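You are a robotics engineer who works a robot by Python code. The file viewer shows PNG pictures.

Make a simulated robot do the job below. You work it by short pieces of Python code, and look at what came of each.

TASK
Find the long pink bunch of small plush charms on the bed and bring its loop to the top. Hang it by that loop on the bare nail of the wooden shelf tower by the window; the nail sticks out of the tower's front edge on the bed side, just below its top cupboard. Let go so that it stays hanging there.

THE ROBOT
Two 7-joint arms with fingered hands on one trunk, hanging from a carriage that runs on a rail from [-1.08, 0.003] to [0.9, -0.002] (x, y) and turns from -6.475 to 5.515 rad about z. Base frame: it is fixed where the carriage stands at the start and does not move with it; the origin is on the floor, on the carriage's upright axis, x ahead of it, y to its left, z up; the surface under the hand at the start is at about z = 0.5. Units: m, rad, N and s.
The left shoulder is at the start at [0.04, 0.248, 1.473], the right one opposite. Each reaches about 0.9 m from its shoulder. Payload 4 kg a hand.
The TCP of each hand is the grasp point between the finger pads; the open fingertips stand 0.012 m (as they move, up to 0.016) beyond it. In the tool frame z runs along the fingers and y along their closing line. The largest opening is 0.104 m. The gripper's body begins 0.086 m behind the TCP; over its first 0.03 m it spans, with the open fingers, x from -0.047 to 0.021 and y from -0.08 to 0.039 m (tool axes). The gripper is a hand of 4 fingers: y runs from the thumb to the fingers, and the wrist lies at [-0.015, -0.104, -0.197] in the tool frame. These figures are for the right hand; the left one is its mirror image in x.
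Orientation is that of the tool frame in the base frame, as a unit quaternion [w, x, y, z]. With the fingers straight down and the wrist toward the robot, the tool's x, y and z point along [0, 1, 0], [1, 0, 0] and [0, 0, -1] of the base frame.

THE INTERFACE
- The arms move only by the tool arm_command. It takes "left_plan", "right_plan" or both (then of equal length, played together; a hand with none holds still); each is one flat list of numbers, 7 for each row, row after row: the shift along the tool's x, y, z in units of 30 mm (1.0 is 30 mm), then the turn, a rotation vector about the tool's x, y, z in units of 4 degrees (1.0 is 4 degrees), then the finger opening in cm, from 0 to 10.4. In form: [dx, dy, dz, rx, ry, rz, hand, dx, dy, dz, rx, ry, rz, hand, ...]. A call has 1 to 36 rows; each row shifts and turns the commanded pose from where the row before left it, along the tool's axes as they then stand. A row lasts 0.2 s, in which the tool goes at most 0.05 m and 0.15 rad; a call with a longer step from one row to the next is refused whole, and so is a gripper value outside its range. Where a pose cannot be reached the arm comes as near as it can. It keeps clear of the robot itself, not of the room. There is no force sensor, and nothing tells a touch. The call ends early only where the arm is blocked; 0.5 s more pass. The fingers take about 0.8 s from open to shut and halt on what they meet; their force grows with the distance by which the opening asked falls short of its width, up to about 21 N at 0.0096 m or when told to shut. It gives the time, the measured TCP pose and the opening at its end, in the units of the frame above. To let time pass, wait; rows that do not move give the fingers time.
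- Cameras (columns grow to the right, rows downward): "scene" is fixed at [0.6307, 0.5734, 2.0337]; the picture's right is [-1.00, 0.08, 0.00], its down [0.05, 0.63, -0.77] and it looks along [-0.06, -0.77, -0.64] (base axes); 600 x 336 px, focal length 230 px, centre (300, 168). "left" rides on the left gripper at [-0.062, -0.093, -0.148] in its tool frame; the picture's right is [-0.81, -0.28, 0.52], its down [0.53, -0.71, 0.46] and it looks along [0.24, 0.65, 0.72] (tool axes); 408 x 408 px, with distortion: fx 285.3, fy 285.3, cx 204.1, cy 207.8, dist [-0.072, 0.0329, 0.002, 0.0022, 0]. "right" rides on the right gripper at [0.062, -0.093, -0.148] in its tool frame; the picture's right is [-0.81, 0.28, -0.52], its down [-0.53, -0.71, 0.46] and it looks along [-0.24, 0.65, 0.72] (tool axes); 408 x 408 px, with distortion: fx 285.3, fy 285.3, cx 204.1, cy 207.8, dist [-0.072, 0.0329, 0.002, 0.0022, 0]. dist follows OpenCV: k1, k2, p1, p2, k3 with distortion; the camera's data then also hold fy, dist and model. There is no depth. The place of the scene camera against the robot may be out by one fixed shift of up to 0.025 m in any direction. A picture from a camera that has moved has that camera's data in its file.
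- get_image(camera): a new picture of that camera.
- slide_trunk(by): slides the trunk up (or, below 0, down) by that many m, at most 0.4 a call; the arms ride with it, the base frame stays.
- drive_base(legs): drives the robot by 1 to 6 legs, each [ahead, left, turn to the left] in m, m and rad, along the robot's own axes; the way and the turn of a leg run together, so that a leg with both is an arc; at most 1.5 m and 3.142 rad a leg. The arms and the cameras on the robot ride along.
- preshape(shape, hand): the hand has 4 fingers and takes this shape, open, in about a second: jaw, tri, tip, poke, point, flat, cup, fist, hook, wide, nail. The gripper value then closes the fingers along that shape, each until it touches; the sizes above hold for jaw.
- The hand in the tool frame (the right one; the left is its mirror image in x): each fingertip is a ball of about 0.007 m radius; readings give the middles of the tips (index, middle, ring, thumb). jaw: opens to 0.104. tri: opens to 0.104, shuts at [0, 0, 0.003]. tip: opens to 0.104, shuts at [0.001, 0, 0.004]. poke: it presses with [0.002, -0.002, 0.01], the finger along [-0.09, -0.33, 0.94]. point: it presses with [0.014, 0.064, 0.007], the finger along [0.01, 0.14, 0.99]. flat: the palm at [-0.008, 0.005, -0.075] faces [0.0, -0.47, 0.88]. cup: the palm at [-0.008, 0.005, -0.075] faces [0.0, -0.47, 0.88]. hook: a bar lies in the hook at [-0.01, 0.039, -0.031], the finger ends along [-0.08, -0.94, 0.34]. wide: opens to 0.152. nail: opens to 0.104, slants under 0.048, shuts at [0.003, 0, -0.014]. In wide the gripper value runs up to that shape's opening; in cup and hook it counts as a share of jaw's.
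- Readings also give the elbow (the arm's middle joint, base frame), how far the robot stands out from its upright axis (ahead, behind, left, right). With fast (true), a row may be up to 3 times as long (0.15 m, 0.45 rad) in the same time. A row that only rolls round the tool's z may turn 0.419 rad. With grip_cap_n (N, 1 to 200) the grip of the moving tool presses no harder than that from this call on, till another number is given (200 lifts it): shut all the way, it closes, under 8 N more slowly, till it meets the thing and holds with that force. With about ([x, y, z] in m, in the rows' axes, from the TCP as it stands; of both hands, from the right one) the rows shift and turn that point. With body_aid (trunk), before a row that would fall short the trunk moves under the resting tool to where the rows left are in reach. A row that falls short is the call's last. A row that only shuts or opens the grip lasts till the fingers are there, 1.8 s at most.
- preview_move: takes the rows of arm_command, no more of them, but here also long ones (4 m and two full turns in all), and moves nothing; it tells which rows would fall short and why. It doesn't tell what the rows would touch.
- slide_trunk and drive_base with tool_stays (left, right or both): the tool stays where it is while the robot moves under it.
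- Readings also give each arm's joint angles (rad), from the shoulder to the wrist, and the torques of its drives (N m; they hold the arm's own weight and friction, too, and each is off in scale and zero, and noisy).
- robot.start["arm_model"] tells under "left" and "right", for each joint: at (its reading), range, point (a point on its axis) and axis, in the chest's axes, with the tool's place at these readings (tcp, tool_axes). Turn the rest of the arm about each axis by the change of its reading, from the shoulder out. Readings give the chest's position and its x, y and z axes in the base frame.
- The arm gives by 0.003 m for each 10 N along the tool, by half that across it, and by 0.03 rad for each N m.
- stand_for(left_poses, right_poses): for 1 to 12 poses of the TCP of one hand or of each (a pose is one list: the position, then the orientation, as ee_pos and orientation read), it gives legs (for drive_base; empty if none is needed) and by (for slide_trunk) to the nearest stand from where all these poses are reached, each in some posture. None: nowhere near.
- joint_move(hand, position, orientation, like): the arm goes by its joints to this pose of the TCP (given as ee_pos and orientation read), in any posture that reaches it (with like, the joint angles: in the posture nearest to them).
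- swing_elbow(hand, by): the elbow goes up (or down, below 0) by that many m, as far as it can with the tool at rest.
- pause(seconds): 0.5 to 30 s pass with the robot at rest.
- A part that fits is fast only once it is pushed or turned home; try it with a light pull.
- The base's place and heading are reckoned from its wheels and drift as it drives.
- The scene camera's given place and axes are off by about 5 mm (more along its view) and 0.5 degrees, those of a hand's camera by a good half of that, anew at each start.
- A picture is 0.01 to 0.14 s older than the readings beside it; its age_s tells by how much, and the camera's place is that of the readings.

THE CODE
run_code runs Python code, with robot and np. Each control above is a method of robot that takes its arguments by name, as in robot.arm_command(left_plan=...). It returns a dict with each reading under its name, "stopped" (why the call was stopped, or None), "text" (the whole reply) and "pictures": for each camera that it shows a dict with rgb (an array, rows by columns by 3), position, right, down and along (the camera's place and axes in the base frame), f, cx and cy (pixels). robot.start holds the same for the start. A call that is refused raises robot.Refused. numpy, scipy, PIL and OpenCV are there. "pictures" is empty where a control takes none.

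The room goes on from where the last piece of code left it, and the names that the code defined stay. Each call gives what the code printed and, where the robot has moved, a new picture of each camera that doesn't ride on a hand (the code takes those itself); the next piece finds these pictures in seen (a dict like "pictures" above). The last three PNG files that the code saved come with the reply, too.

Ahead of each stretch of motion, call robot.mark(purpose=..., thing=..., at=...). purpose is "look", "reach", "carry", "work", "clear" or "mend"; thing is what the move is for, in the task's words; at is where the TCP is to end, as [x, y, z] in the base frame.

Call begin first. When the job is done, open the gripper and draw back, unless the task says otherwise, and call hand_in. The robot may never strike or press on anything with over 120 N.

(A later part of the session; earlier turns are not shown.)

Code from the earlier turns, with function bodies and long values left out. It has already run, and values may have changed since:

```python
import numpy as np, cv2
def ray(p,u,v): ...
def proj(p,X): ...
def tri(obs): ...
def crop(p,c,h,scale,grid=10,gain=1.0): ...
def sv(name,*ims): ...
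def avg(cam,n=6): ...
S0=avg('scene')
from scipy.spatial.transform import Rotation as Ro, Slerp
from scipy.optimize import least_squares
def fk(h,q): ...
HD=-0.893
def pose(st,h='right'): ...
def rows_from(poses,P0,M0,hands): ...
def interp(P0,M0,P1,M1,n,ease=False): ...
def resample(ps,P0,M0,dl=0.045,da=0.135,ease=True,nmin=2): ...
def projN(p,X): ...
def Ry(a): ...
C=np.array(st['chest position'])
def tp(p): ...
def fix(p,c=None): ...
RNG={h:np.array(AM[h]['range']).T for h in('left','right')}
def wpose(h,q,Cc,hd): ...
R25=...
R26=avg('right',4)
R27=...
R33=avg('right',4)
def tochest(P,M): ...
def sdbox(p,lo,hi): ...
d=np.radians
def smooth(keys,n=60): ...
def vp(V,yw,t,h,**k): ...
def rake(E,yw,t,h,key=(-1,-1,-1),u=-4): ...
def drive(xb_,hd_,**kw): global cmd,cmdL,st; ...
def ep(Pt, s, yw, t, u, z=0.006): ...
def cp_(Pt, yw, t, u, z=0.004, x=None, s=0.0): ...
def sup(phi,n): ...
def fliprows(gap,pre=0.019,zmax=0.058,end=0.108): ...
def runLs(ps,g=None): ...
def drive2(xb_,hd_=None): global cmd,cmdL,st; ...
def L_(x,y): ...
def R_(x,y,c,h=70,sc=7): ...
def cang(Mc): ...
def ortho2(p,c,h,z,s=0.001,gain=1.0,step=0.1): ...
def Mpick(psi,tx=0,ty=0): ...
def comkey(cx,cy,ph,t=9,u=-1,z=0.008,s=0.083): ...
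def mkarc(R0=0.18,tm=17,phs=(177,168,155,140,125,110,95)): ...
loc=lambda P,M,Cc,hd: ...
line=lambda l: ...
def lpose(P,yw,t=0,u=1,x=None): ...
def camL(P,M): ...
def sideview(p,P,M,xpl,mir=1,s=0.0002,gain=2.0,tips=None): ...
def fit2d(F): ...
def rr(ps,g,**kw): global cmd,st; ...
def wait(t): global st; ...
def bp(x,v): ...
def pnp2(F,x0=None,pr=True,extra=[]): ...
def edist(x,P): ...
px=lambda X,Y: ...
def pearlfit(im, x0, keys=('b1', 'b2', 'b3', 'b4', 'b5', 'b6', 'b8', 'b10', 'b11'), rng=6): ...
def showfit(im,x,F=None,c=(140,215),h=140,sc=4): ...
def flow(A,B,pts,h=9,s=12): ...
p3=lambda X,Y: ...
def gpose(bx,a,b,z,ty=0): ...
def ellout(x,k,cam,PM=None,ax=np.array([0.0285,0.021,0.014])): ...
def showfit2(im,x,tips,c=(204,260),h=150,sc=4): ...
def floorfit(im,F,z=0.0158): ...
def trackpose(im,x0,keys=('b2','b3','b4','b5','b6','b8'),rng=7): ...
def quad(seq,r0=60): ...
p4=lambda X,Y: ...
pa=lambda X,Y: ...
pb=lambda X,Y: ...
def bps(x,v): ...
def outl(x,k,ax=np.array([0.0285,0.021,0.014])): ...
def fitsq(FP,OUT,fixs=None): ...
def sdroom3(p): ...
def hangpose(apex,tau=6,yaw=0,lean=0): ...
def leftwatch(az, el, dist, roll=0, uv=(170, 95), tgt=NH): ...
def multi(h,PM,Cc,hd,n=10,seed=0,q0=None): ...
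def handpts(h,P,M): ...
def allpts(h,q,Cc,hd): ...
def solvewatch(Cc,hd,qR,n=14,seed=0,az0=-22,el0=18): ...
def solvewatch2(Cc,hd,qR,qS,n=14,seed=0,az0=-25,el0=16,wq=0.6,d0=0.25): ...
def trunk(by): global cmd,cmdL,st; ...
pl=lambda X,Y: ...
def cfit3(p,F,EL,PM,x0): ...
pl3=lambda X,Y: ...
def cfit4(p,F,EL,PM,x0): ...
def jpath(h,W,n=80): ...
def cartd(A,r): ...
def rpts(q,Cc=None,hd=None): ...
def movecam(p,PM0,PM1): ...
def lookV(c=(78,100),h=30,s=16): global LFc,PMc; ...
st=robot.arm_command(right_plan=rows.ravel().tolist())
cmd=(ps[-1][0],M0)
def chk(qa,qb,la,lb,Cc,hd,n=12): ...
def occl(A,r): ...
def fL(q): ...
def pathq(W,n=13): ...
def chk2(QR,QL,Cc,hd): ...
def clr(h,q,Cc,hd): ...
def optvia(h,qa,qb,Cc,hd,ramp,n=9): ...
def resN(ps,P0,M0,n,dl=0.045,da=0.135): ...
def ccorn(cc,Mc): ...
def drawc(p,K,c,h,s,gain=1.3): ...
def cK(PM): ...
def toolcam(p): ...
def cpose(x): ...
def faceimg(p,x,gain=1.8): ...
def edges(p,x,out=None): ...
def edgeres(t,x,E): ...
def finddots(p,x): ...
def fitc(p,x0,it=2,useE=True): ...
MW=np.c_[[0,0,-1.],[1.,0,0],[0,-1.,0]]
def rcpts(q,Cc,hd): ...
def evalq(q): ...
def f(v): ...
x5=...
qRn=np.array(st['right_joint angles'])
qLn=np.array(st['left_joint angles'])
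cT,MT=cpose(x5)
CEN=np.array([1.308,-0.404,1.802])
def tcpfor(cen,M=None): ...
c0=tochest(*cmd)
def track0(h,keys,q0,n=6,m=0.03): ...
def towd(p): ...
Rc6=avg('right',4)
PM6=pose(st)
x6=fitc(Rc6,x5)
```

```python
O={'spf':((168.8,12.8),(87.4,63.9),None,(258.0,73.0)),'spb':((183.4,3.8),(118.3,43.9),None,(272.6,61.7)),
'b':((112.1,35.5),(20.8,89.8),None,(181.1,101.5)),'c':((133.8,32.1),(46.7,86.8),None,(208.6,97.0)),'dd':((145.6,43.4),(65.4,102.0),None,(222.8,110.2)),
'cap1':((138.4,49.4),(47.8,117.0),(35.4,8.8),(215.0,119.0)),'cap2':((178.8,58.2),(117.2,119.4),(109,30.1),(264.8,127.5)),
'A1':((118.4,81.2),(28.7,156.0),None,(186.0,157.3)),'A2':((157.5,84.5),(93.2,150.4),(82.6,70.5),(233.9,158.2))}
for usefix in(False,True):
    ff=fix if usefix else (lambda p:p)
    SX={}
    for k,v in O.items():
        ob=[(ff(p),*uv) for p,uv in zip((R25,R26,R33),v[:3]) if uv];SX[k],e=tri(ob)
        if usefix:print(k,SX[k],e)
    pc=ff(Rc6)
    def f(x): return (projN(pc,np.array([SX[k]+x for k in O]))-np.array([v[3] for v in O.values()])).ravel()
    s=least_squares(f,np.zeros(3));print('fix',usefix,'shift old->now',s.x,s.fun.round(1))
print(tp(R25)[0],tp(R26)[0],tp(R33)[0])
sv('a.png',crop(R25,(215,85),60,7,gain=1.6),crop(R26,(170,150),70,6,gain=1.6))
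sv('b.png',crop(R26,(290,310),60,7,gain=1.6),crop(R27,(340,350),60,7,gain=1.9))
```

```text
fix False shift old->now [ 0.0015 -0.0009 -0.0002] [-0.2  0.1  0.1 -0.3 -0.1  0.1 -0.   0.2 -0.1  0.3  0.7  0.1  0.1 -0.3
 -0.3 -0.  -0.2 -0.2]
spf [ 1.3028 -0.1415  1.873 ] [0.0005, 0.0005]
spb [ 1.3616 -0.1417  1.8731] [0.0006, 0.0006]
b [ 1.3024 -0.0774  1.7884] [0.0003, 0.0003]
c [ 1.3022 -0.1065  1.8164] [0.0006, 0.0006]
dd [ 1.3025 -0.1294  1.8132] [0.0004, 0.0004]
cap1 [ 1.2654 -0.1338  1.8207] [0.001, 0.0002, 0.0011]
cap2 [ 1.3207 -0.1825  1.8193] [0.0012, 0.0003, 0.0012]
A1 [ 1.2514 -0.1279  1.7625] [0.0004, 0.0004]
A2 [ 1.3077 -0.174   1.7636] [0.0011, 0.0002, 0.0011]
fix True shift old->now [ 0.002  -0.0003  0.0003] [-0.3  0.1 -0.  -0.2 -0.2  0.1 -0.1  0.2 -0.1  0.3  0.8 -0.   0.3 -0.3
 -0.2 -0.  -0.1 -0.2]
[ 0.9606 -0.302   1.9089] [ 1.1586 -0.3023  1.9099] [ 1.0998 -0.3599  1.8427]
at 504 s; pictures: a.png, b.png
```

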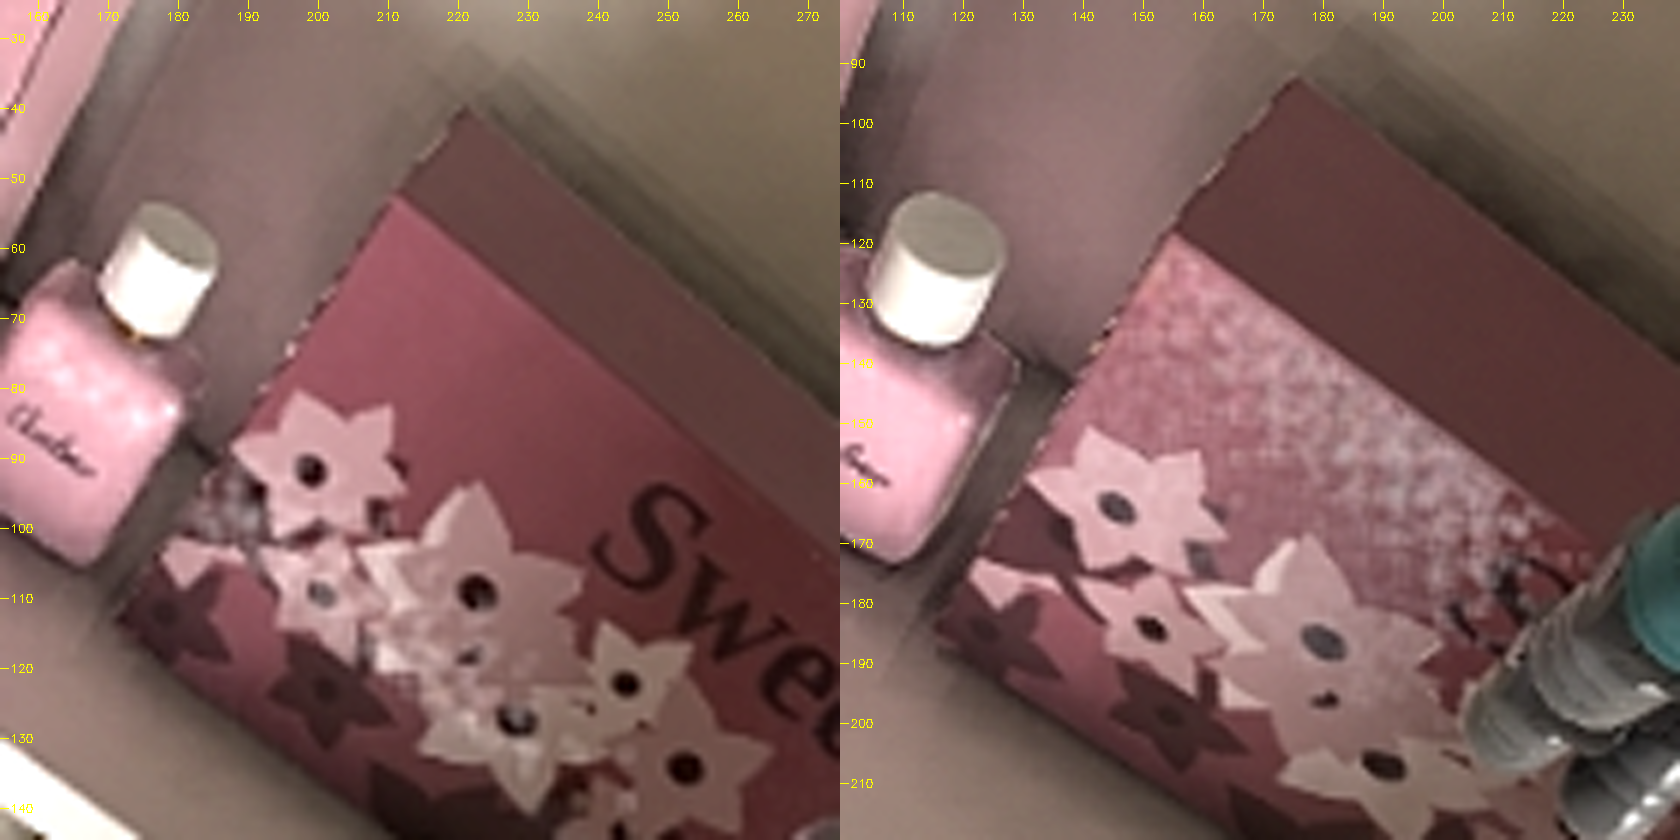

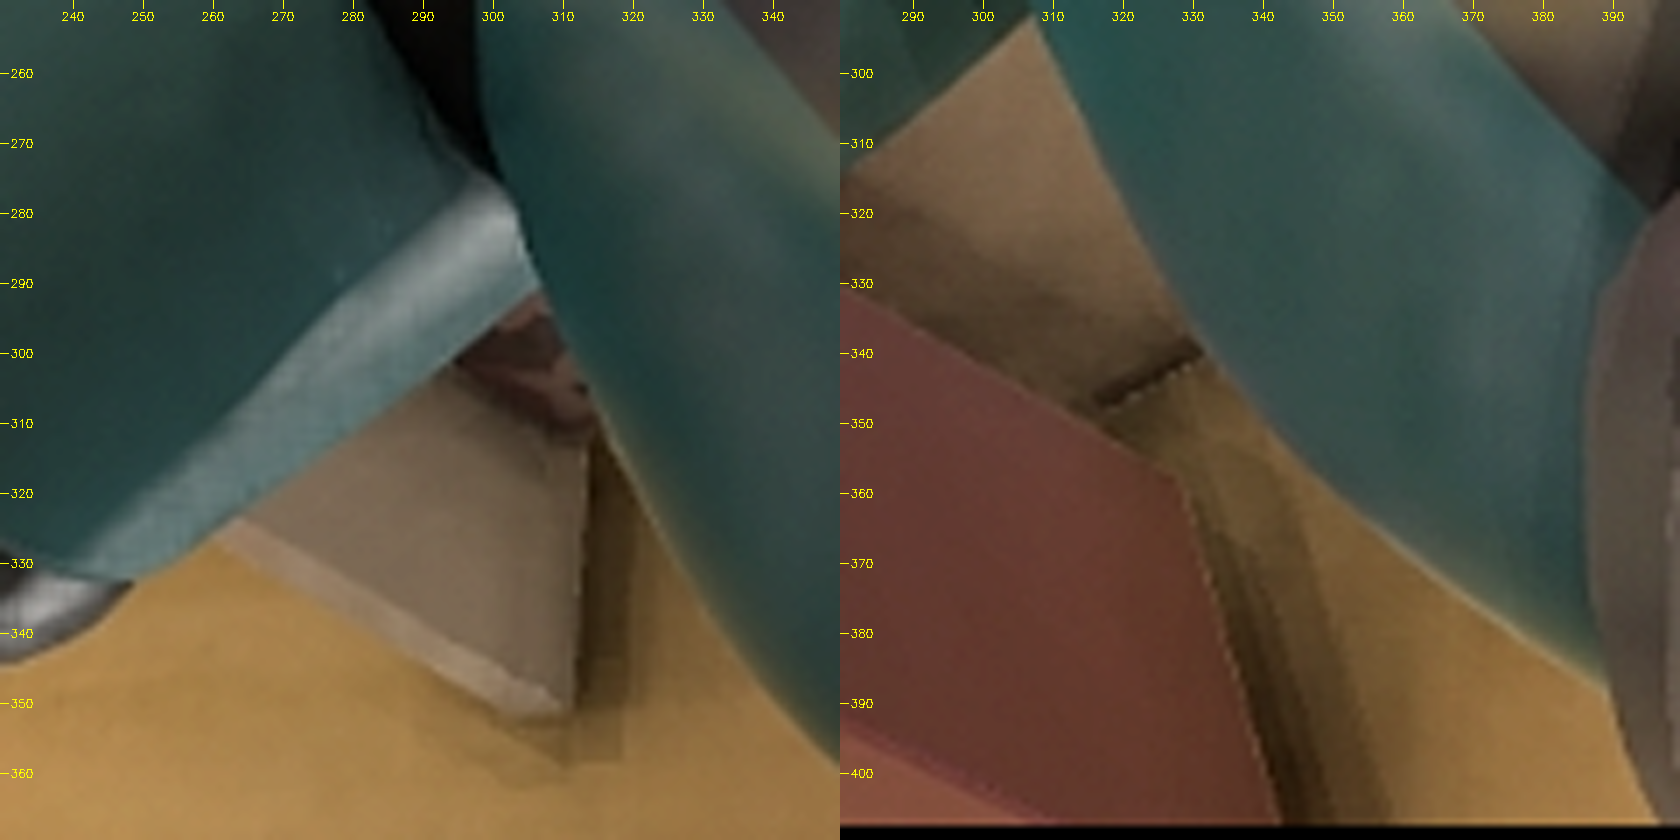

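```python
for nm,a,b in[('bot front',(171.5,113.5),(115.5,184.5)),('top front',(211.3,52.4),(155.2,118.4)),('top back',(221,40),(175.5,92.3)),('d4',(228.4,127.3),(190.2,207.0))]:
    print(nm,*tri([(fix(R25),*a),(fix(R26),*b)]))
o,dv=ray(fix(R26),310.8,350.6);print('shelf corner',o+dv*(1.7355-o[2])/dv[2])
xh=(x5+x6)/2+np.array([0,0,0,0,d(-0.6),0]);cT,MT=cpose(xh);MSh=MW@MT.T;print(cT,np.degrees(xh[3:]))
CEN=np.array([1.312,-0.404,1.802])
K1=tcpfor((1.15,-0.33,1.82));K2=tcpfor((1.195,-0.395,1.82))
ps=resample(smooth([cmd,(K1[0],K1[1]),K2],40),*cmd,dl=0.035,da=0.08)
qRn=np.array(st['right_joint angles'])
tr=track0('right',[tochest(*cmd)]+[tochest(*k) for k in ps+[tcpfor((1.312,-0.404,1.815)),tcpfor(CEN)]],qRn,n=2)[1::2]
for (q,e) in tr:
    P,M,pts=wpose('right',q,C,HD);Kk=np.array(list(ccorn(P+M@cT,M@MT).values()));print(q.round(2),round(e,3),pts[3].round(3),(towd(pts[3])[0]-0.08).round(3),Kk[:,0].max().round(3),Kk[:,1].min().round(3),Kk[:,2].min().round(3))
print(robot.preview_move(right_plan=rows_from(ps+interp(*K2,*tcpfor((1.312,-0.404,1.82)),4)+[tcpfor(CEN)],*cmd,4.0))['text'])
```

```text
bot front [ 1.3049 -0.2195  1.7327] [0.0007, 0.0007]
top front [ 1.3043 -0.2207  1.8665] [0.0002, 0.0002]
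top back [ 1.3648 -0.2196  1.8658] [0.0003, 0.0003]
d4 [ 1.3031 -0.3143  1.7833] [0.0003, 0.0003]
shelf corner [ 1.2397 -0.5917  1.7355]
[-0.0079  0.0009  0.0258] [ 0.2833 -9.8902  1.0573]
[ 2.06  1.02 -0.94  1.76  1.64 -1.98  0.83] 0.0 [ 0.93  -0.465  1.738] 0.053 1.156 -0.401 1.737
[ 2.07  1.05 -0.96  1.73  1.63 -1.98  0.79] 0.0 [ 0.923 -0.472  1.737] 0.046 1.157 -0.421 1.741
[ 2.09  1.09 -0.98  1.69  1.6  -1.98  0.74] 0.0 [ 0.915 -0.48   1.734] 0.038 1.162 -0.449 1.746
[ 2.1   1.11 -0.99  1.63  1.57 -1.98  0.69] 0.0 [ 0.909 -0.485  1.731] 0.033 1.168 -0.476 1.75
[ 2.1   1.13 -1.    1.57  1.52 -1.97  0.63] 0.0 [ 0.906 -0.488  1.729] 0.03 1.175 -0.502 1.753
[ 2.1   1.14 -1.01  1.5   1.49 -1.96  0.56] 0.0 [ 0.904 -0.491  1.728] 0.027 1.187 -0.528 1.753
[ 2.1   1.13 -1.02  1.4   1.45 -1.94  0.46] 0.0 [ 0.905 -0.49   1.728] 0.028 1.205 -0.554 1.753
[ 2.11  1.12 -1.03  1.33  1.43 -1.93  0.4 ] 0.0 [ 0.906 -0.488  1.73 ] 0.03 1.218 -0.571 1.753
[ 2.11  1.12 -1.04  1.29  1.41 -1.92  0.36] 0.0 [ 0.908 -0.486  1.731] 0.032 1.224 -0.58 1.753
[ 2.15  0.81 -1.13  0.7   1.27 -1.73  0.08] 0.007 [ 0.957 -0.412  1.776] 0.106 1.341 -0.589 1.748
[ 2.11  0.86 -1.12  0.78  1.29 -1.72  0.11] 0.001 [ 0.956 -0.424  1.763] 0.094 1.341 -0.589 1.735
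every row is in reach
right fingertips at the last pose, as now bent (base frame): [[1.346, -0.394, 1.828], [1.347, -0.411, 1.825], [1.347, -0.427, 1.826], [1.278, -0.401, 1.825]]
at 504 s; pictures: scene
```

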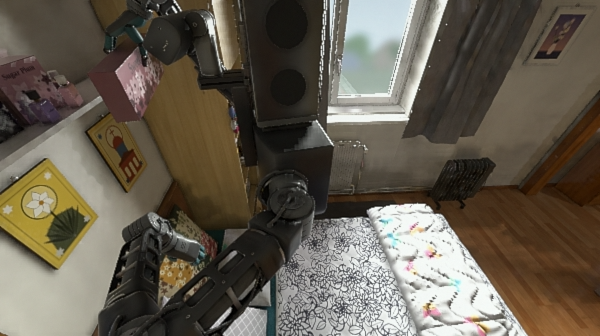

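```python
rr(ps,4.0);print(st['right_elbow'],C)
Rc7=avg('right',4);PM7=pose(st);x7=fitc(Rc7,xh)
S7=avg('scene',6)
c,Mq=cpose(x7);K7=ccorn(PM7[0]+PM7[1]@c,PM7[1]@Mq);print({k:v.round(3).tolist() for k,v in K7.items() if k[1]==-1})
sv('a.png',cv2.resize(np.clip(Rc7['rgb']*1.4,0,255).astype(np.uint8),None,fx=2,fy=2,interpolation=cv2.INTER_CUBIC))
sv('b.png',drawc(S7,K7,(120,65),60,8),drawc(S0,ccorn(np.array([1.334,-0.405,1.7995]),MW),(90,65),60,8))
```

```text
None [ 1.1931 -0.3933  1.8479] err [ 0.0001 -0.0018  0.0012] [ 0.39 -0.05  0.34] q [2.176, 1.129, -1.133, 1.283, 1.461, -1.89, 0.363] 
 tips [[0.0056, 0.0363, 0.0037], [-0.0109, 0.0359, 0.0034], [-0.027, 0.0355, 0.0001], [0.0009, -0.0321, 0.0034]] w 0.0501 t 506.3
[0.9015, -0.4901, 1.7349] [ 0.6374 -0.002   1.6332]
centre [-0.0081  0.0012  0.0261] rot [  0.  -10.    0.9] res [ 0.5  0.  -0.1  0.1 -0.5 -0.  -1.2 -0.5  0.2 -0.4  1.2  0.6  0.1 -0.
 -0.2 -0.3 -0.3 -0.4 -0.4 -0.3  2.  -0.2 -0.  -0.  -0.7]
{(-1, -1, -1): [1.165, -0.212, 1.888], (-1, -1, 1): [1.167, -0.582, 1.887], (1, -1, -1): [1.165, -0.212, 1.755], (1, -1, 1): [1.168, -0.581, 1.753]}
at 506 s; pictures: scene, a.png, b.png
```

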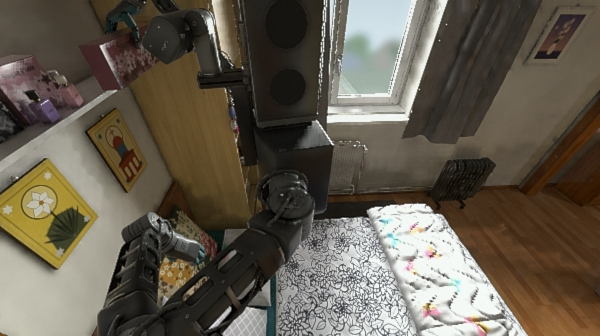

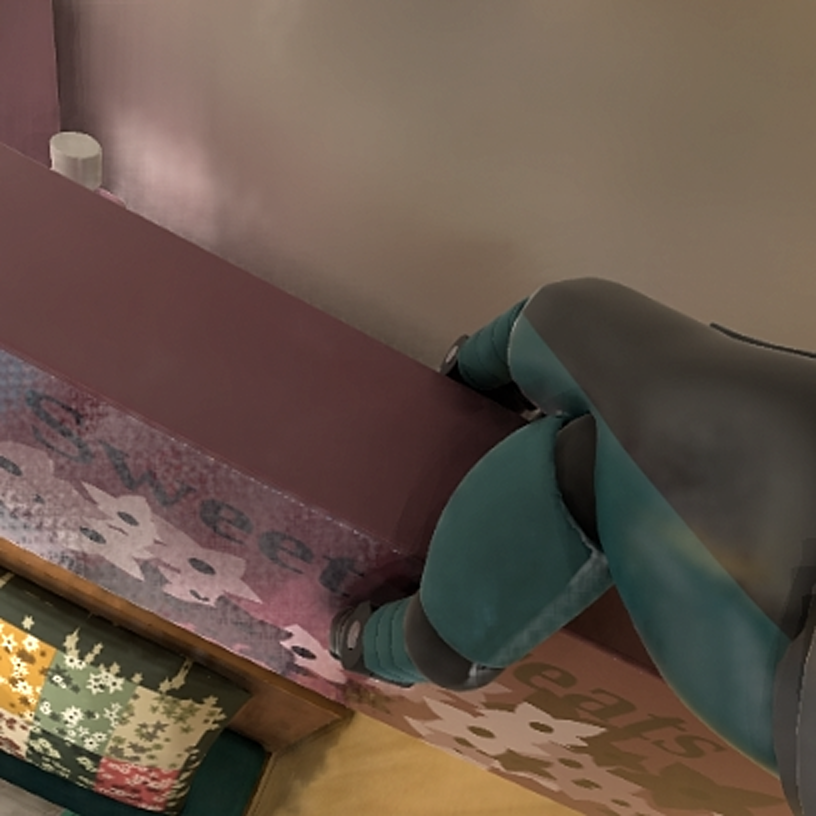

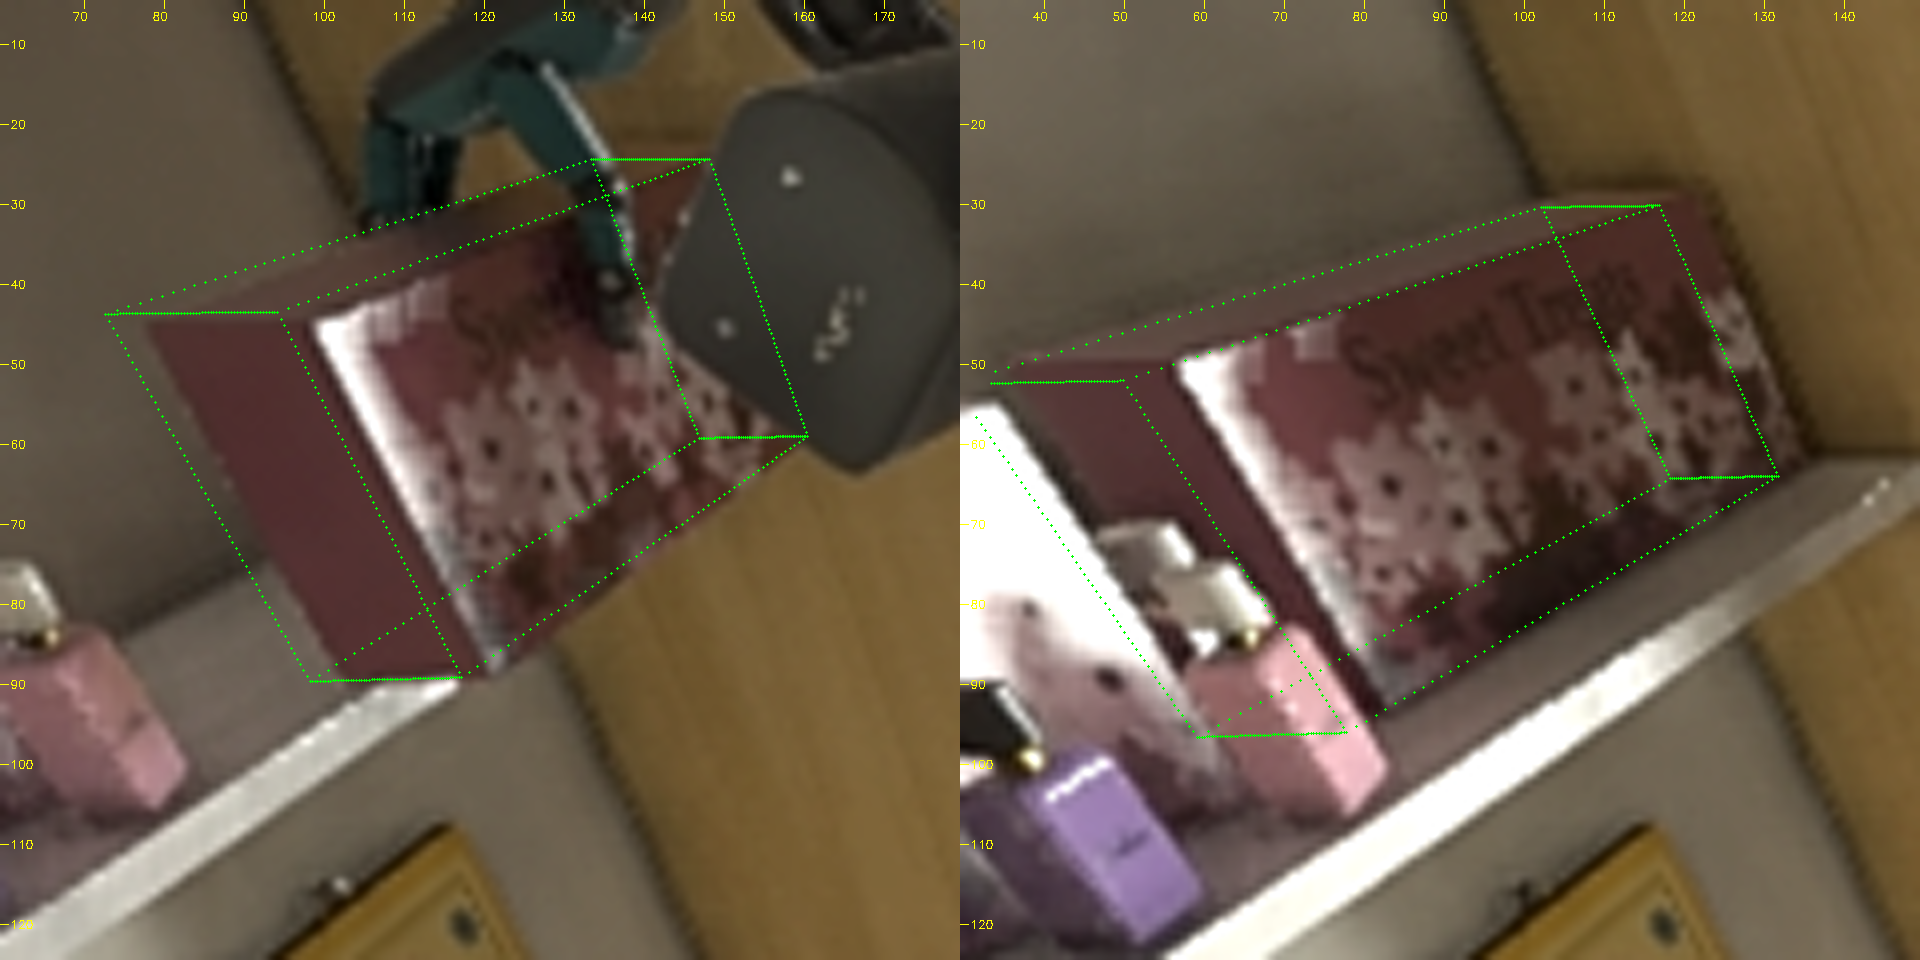

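```python
K0=ccorn(np.array([1.3345,-0.4045,1.7995]),MW)
F0={(-1,-1,-1):(56.8,49.8),(-1,1,-1):(36.0,50.0),(1,-1,-1):(82.3,93.5),(-1,-1,1):(122.3,28.1),(-1,1,1):(108.5,28.3),(1,-1,1):(136.0,61.8)}
def scam(x):
    R_=Ro.from_rotvec(x[3:]).as_matrix();q=dict(S0);q['position']=np.array(S0['position'])+x[:3]
    for k in('right','down','along'):q[k]=R_@np.array(S0[k])
    return q
extra=[(np.array([1.2397,-0.5917,1.7345]),(149.3,62.0))]
def f(x):
    p=scam(x);return np.r_[(projN(p,np.array([K0[k] for k in F0]))-np.array(list(F0.values()))).ravel()/0.4,x[:3]/0.015,x[3:]/0.009]
s=least_squares(f,np.zeros(6));SCx=s.x;print(SCx[:3],np.degrees(SCx[3:]),s.fun.round(1))
p=scam(SCx)
F7={(-1,-1,-1):(98.6,44.8),(-1,1,-1):(77.1,45.0),(1,-1,-1):(121.3,89.3),(1,1,-1):(102.1,90.0),(-1,1,1):(137.6,23.3)}
print({k:(np.array(F7[k])-proj(p,K7[k])).round(1) for k in F7})
p['rgb']=S7['rgb'];p0=dict(p);p0['rgb']=S0['rgb']
sv('b.png',drawc(p,K7,(120,60),50,10),drawc(p0,K0,(85,60),50,10))
print(proj(fix(Rc7),SX['cap2']+[0.002,0,0]))
sv('a.png',crop(Rc7,(40,80),30,12,grid=5,gain=1.5))
```

```text
[-0.0024  0.0034  0.0085] [0.2289 0.6852 1.0229] [-0.5 -0.1 -0.4 -0.5  1.7 -0.4  0.1  0.7 -1.5  0.1  0.8  0.5 -0.2  0.2
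  0.6  0.4  1.3  2. ]
{(-1, -1, -1): array([-1.8,  2.7]), (-1, 1, -1): array([-2.2,  3. ]), (1, -1, -1): array([-0.7,  2. ]), (1, 1, -1): array([-1.3,  2.6]), (-1, 1, 1): array([-1.3,  0.3])}
[37.426  71.9793]
at 506 s; pictures: b.png, a.png
```

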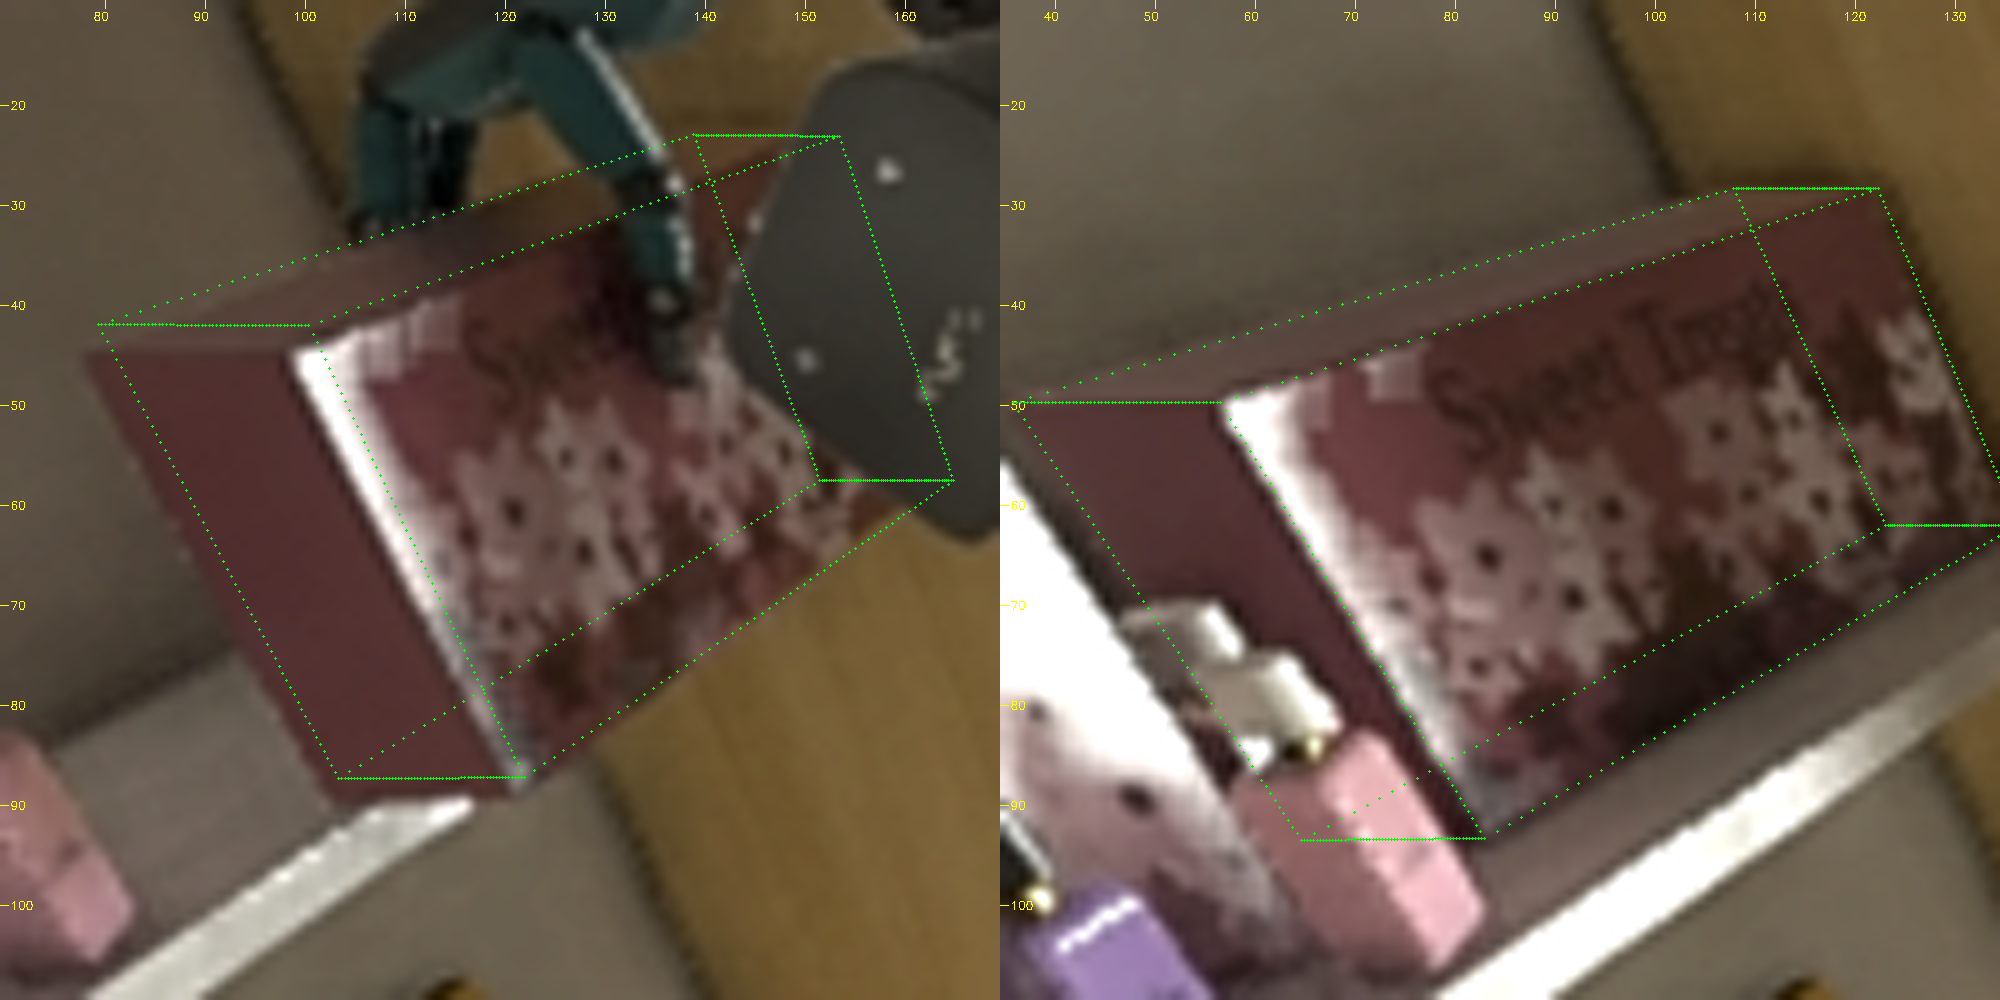

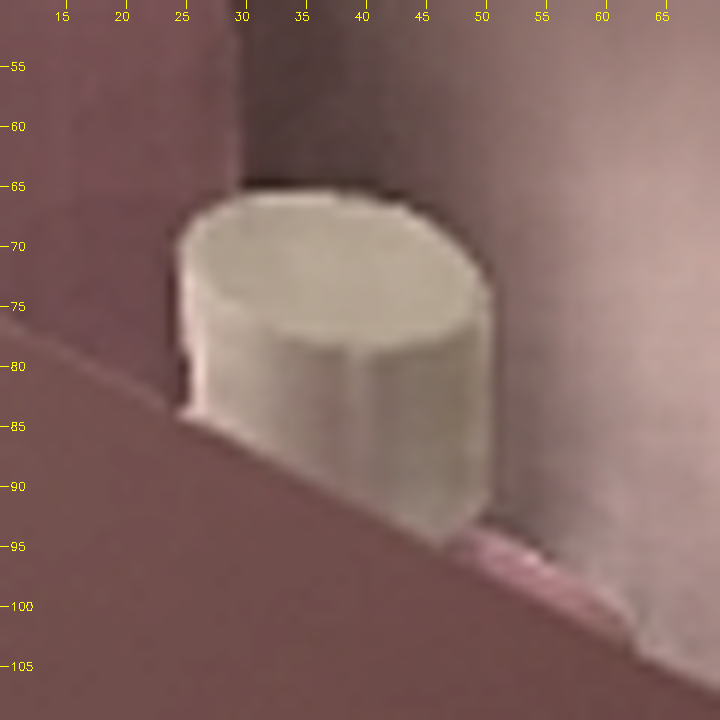

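```python
xh=x7+np.array([0,0,0,0,d(-1.1),0]);cT,MT=cpose(xh);MSh=MW@MT.T
bias=pose(st)[0]-cmd[0];print(bias)
keys=[cmd]+[tcpfor(np.array(c)-bias*0.5) for c in[(1.235,-0.403,1.819),(1.28,-0.4045,1.817),(1.308,-0.4045,1.812),(1.312,-0.4045,1.805)]]
ps=resample(smooth(keys,40),*cmd,dl=0.02,da=0.05)+[tcpfor(np.array([1.312,-0.4045,z])-bias*0.5) for z in(1.802,1.7995,1.798)]
pv=robot.preview_move(right_plan=rows_from(ps,*cmd,4.0))['text'];print(len(ps),pv)
if pv.startswith('every'):
    rr(ps,4.0);print(st['right_elbow'],C)
    Rc8=avg('right',4);PM8=pose(st);x8=fitc(Rc8,x7)
    S8=avg('scene',6)
    c,Mq=cpose(x8);K8=ccorn(PM8[0]+PM8[1]@c,PM8[1]@Mq);print({k:v.round(3).tolist() for k,v in K8.items() if k[0]==1})
    sv('a.png',cv2.resize(np.clip(Rc8['rgb']*1.4,0,255).astype(np.uint8),None,fx=2,fy=2,interpolation=cv2.INTER_CUBIC))
    p['rgb']=S8['rgb']
    sv('b.png',drawc(p,K8,(95,60),60,8),crop(S0,(95,60),60,8,gain=1.3))
```

```text
[ 0.0001 -0.0018  0.0012]
12 every row is in reach
right fingertips at the last pose, as now bent (base frame): [[1.346, -0.394, 1.823], [1.346, -0.411, 1.82], [1.347, -0.428, 1.821], [1.278, -0.401, 1.821]]
None [ 1.3091 -0.4019  1.8291] err [-0.0007 -0.0013  0.0046] [ 0.04 -0.42  0.47] q [2.138, 0.874, -1.199, 0.775, 1.363, -1.698, 0.115] 
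 tips [[0.0056, 0.0363, 0.0037], [-0.0109, 0.0359, 0.0034], [-0.027, 0.0355, 0.0001], [0.0009, -0.0321, 0.0034]] w 0.0498 t 509.0
[0.9508, -0.4281, 1.7665] [ 0.6363 -0.0008  1.6328]
centre [-0.0077  0.0014  0.0258] rot [ 0.3 -9.3  0.9] res [ 0.1 -0.3  0.3  0.2 -0.7  0.1 -1.2 -0.1 -0.  -0.4  1.8  0.6  0.   0.
 -0.1 -0.2 -0.3 -0.3 -0.6 -0.5  1.2  1.3 -0.1 -0.  -1. ]
{(1, -1, -1): [1.281, -0.218, 1.742], (1, -1, 1): [1.285, -0.587, 1.73], (1, 1, -1): [1.339, -0.217, 1.742], (1, 1, 1): [1.343, -0.587, 1.73]}
at 509 s; pictures: scene, a.png, b.png
```

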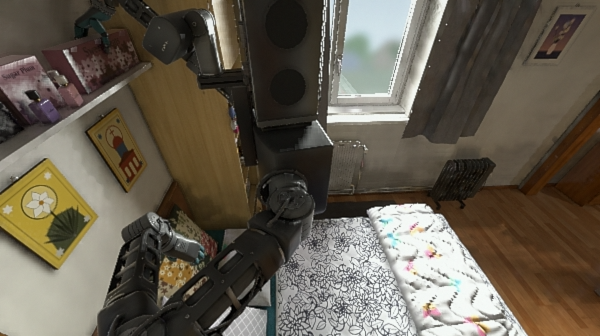

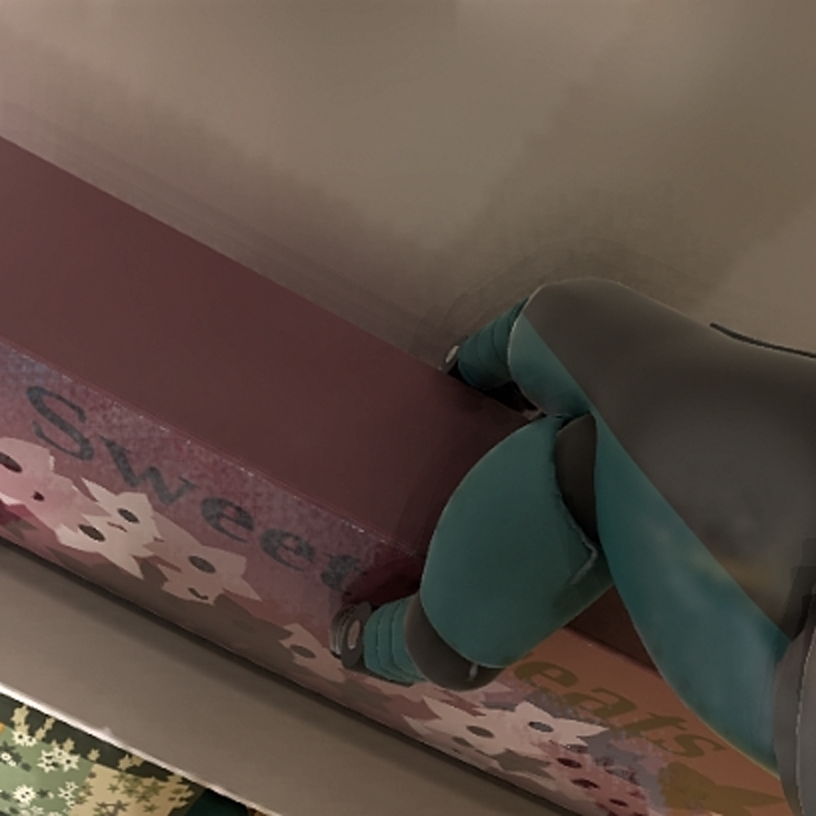

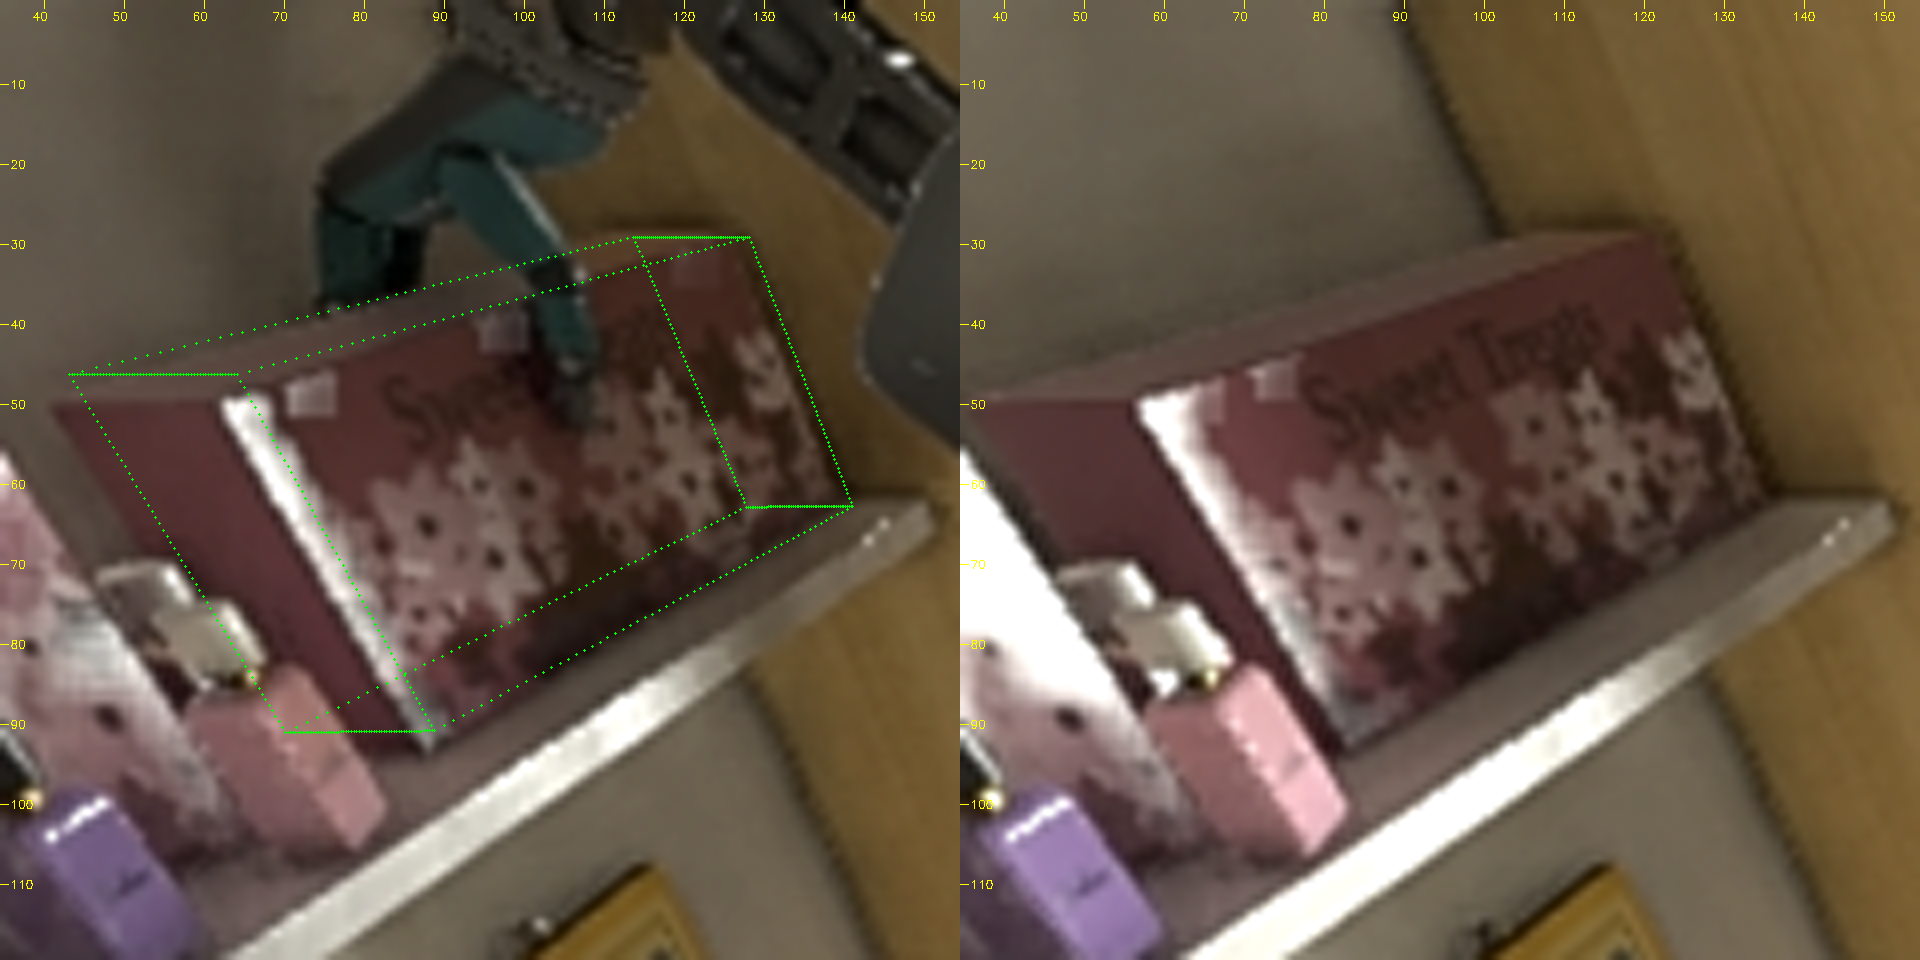

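```python
P0,M0=cmd
TL=lambda a:Ry(-d(a))@M0
rel=[(P0+[0,0,z],M0) for z in(0.002,0.004,0.004,0.004)]
keys=[rel[-1],(P0+[0,0,0.03],TL(1)),(P0+[-0.002,0,0.055],TL(6)),(P0+[-0.008,0.002,0.072],TL(13)),(P0+[-0.05,0.012,0.078],TL(20)),(P0+[-0.11,0.04,0.066],TL(24)),(P0+[-0.17,0.09,0.04],TL(26))]
out=resample(smooth(keys,60),*rel[-1],dl=0.025,da=0.08)
ps=rel+out;gs=[5.0,5.8,6.7,7.5]+[7.5]*len(out)
print(len(ps),robot.preview_move(right_plan=rows_from(ps,*cmd,gs))['text'])
qRn=np.array(st['right_joint angles'])
tr=track0('right',[tochest(*cmd)]+[tochest(*k) for k in ps],qRn,n=1)
cc8=np.array([1.313,-0.403,1.801])
for (q,e),(P,M) in zip(tr,ps):
    el=wpose('right',q,C,HD)[2][3]
    T=P+np.array([[0.006,0.045,0.004],[-0.011,0.045,0.004],[-0.028,0.046,0],[0,-0.045,0.002],[0.006,0.052,-0.03],[-0.028,0.052,-0.03]])@M.T
    print(P.round(3),q.round(2),round(e,3),'elb gap %.3f'%(towd(el)[0]-0.08),'tips-carton',(sdbox(T-cc8,[-0.0292,-0.185,-0.067],[0.0292,0.185,0.067])-0.008).round(3))
```

```text
18 every row is in reach
right fingertips at the last pose, as now bent (base frame): [[1.173, -0.305, 1.879], [1.175, -0.322, 1.877], [1.174, -0.338, 1.878], [1.113, -0.312, 1.848]]
[ 1.31  -0.401  1.826] [ 2.14  0.88 -1.2   0.78  1.36 -1.7   0.13] 0.0 elb gap 0.090 tips-carton [0.004 0.005 0.006 0.011 0.011 0.011]
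[ 1.31  -0.401  1.828] [ 2.14  0.87 -1.2   0.77  1.36 -1.7   0.12] 0.0 elb gap 0.092 tips-carton [0.004 0.005 0.006 0.011 0.011 0.011]
[ 1.31  -0.401  1.828] [ 2.14  0.87 -1.2   0.77  1.36 -1.7   0.12] 0.0 elb gap 0.092 tips-carton [0.004 0.005 0.006 0.011 0.011 0.011]
[ 1.31  -0.401  1.828] [ 2.14  0.87 -1.2   0.77  1.36 -1.7   0.12] 0.0 elb gap 0.092 tips-carton [0.004 0.005 0.006 0.011 0.011 0.011]
[ 1.31  -0.401  1.837] [ 2.16  0.84 -1.2   0.73  1.35 -1.71  0.1 ] 0.001 elb gap 0.098 tips-carton [0.005 0.005 0.006 0.011 0.01  0.011]
[ 1.31  -0.401  1.853] [ 2.2   0.79 -1.21  0.64  1.33 -1.71  0.07] 0.002 elb gap 0.111 tips-carton [0.005 0.005 0.006 0.011 0.018 0.015]
[ 1.308 -0.401  1.876] [ 2.23  0.8  -1.2   0.66  1.32 -1.67  0.07] 0.0 elb gap 0.108 tips-carton [0.007 0.006 0.007 0.012 0.039 0.033]
[ 1.306 -0.4    1.89 ] [ 2.23  0.85 -1.18  0.76  1.33 -1.63  0.1 ] 0.002 elb gap 0.095 tips-carton [0.021 0.018 0.02  0.017 0.054 0.049]
[ 1.299 -0.398  1.898] [ 2.21  0.92 -1.16  0.9   1.33 -1.59  0.15] 0.002 elb gap 0.076 tips-carton [0.031 0.028 0.029 0.024 0.065 0.059]
[ 1.277 -0.393  1.902] [ 2.19  1.02 -1.14  1.1   1.35 -1.57  0.24] 0.002 elb gap 0.052 tips-carton [0.038 0.035 0.036 0.044 0.072 0.066]
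[ 1.254 -0.387  1.902] [ 2.17  1.11 -1.12  1.26  1.37 -1.56  0.31] 0.002 elb gap 0.033 tips-carton [0.041 0.038 0.039 0.065 0.074 0.069]
[ 1.232 -0.378  1.899] [ 2.16  1.17 -1.11  1.39  1.39 -1.56  0.37] 0.001 elb gap 0.020 tips-carton [0.039 0.036 0.037 0.085 0.074 0.067]
[ 1.211 -0.367  1.894] [ 2.16  1.23 -1.1   1.52  1.4  -1.55  0.43] 0.001 elb gap 0.011 tips-carton [0.044 0.041 0.041 0.105 0.077 0.07 ]
[ 1.191 -0.355  1.888] [ 2.15  1.28 -1.09  1.62  1.42 -1.55  0.49] 0.001 elb gap 0.006 tips-carton [0.055 0.052 0.052 0.124 0.084 0.077]
[ 1.173 -0.342  1.881] [ 2.15  1.32 -1.08  1.72  1.43 -1.56  0.55] 0.001 elb gap 0.004 tips-carton [0.068 0.065 0.065 0.142 0.093 0.087]
[ 1.156 -0.327  1.873] [ 2.15  1.35 -1.07  1.81  1.44 -1.56  0.62] 0.001 elb gap 0.004 tips-carton [0.082 0.079 0.079 0.159 0.103 0.097]
[ 1.145 -0.316  1.868] [ 2.15  1.37 -1.07  1.87  1.44 -1.56  0.66] 0.0 elb gap 0.004 tips-carton [0.091 0.089 0.088 0.17  0.11  0.105]
[ 1.14  -0.311  1.864] [ 2.15  1.37 -1.07  1.9   1.45 -1.56  0.68] 0.0 elb gap 0.005 tips-carton [0.096 0.094 0.093 0.175 0.114 0.109]
at 509 s; pictures: scene
```

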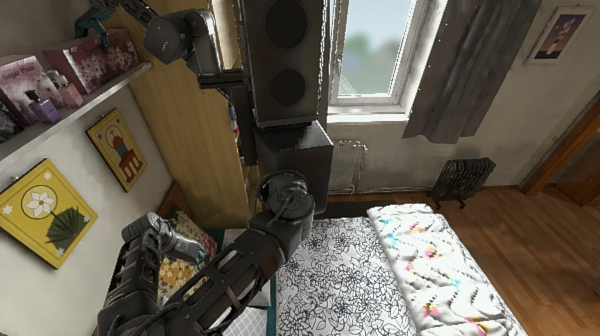

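```python
keys=[rel[-1],(P0+[0,0,0.03],TL(1)),(P0+[-0.002,0,0.055],TL(6)),(P0+[-0.012,0.004,0.078],TL(14))]
out=resample(smooth(keys,40),*rel[-1],dl=0.022,da=0.08)
ps=rel+out;gs=[5.0,5.8,6.7,7.6]+[7.6]*len(out)
pv=robot.preview_move(right_plan=rows_from(ps,*cmd,gs))['text'];print(pv)
if pv.startswith('every'):
    robot.mark(purpose='clear',thing='Sweet Treats carton',at=[float(v) for v in ps[-1][0]+[-0.2,0,0]])
    rr(ps,gs);print(st['right_elbow'])
    P,M=pose(st);print([ (P+M@np.array(t)).round(3) for t in st['right_fingertips']])
    Rc9=avg('right',3);S9=avg('scene',5)
    sv('a.png',cv2.resize(np.clip(Rc9['rgb']*1.4,0,255).astype(np.uint8),None,fx=2,fy=2,interpolation=cv2.INTER_CUBIC))
    sv('b.png',crop(S9,(95,60),60,8,gain=1.3),crop(S0,(95,60),60,8,gain=1.3))
```

```text
every row is in reach
right fingertips at the last pose, as now bent (base frame): [[1.333, -0.391, 1.91], [1.334, -0.407, 1.907], [1.334, -0.424, 1.908], [1.268, -0.397, 1.892]]
None [ 1.2961 -0.3985  1.9046] err [-0.0017 -0.0019  0.0021] [ 0.06 -0.17 -0.08] q [2.238, 0.909, -1.189, 0.88, 1.349, -1.588, 0.148] 
 tips [[0.0055, 0.0445, 0.0039], [-0.0117, 0.0446, 0.0036], [-0.0273, 0.0452, 0.0007], [0.0001, -0.0458, 0.0031]] w 0.0762 t 512.1
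[0.9327, -0.4411, 1.7787]
[array([ 1.34 , -0.392,  1.914]), array([ 1.341, -0.408,  1.911]), array([ 1.342, -0.424,  1.912]), array([ 1.253, -0.399,  1.889])]
at 512 s; pictures: scene, a.png, b.png
```

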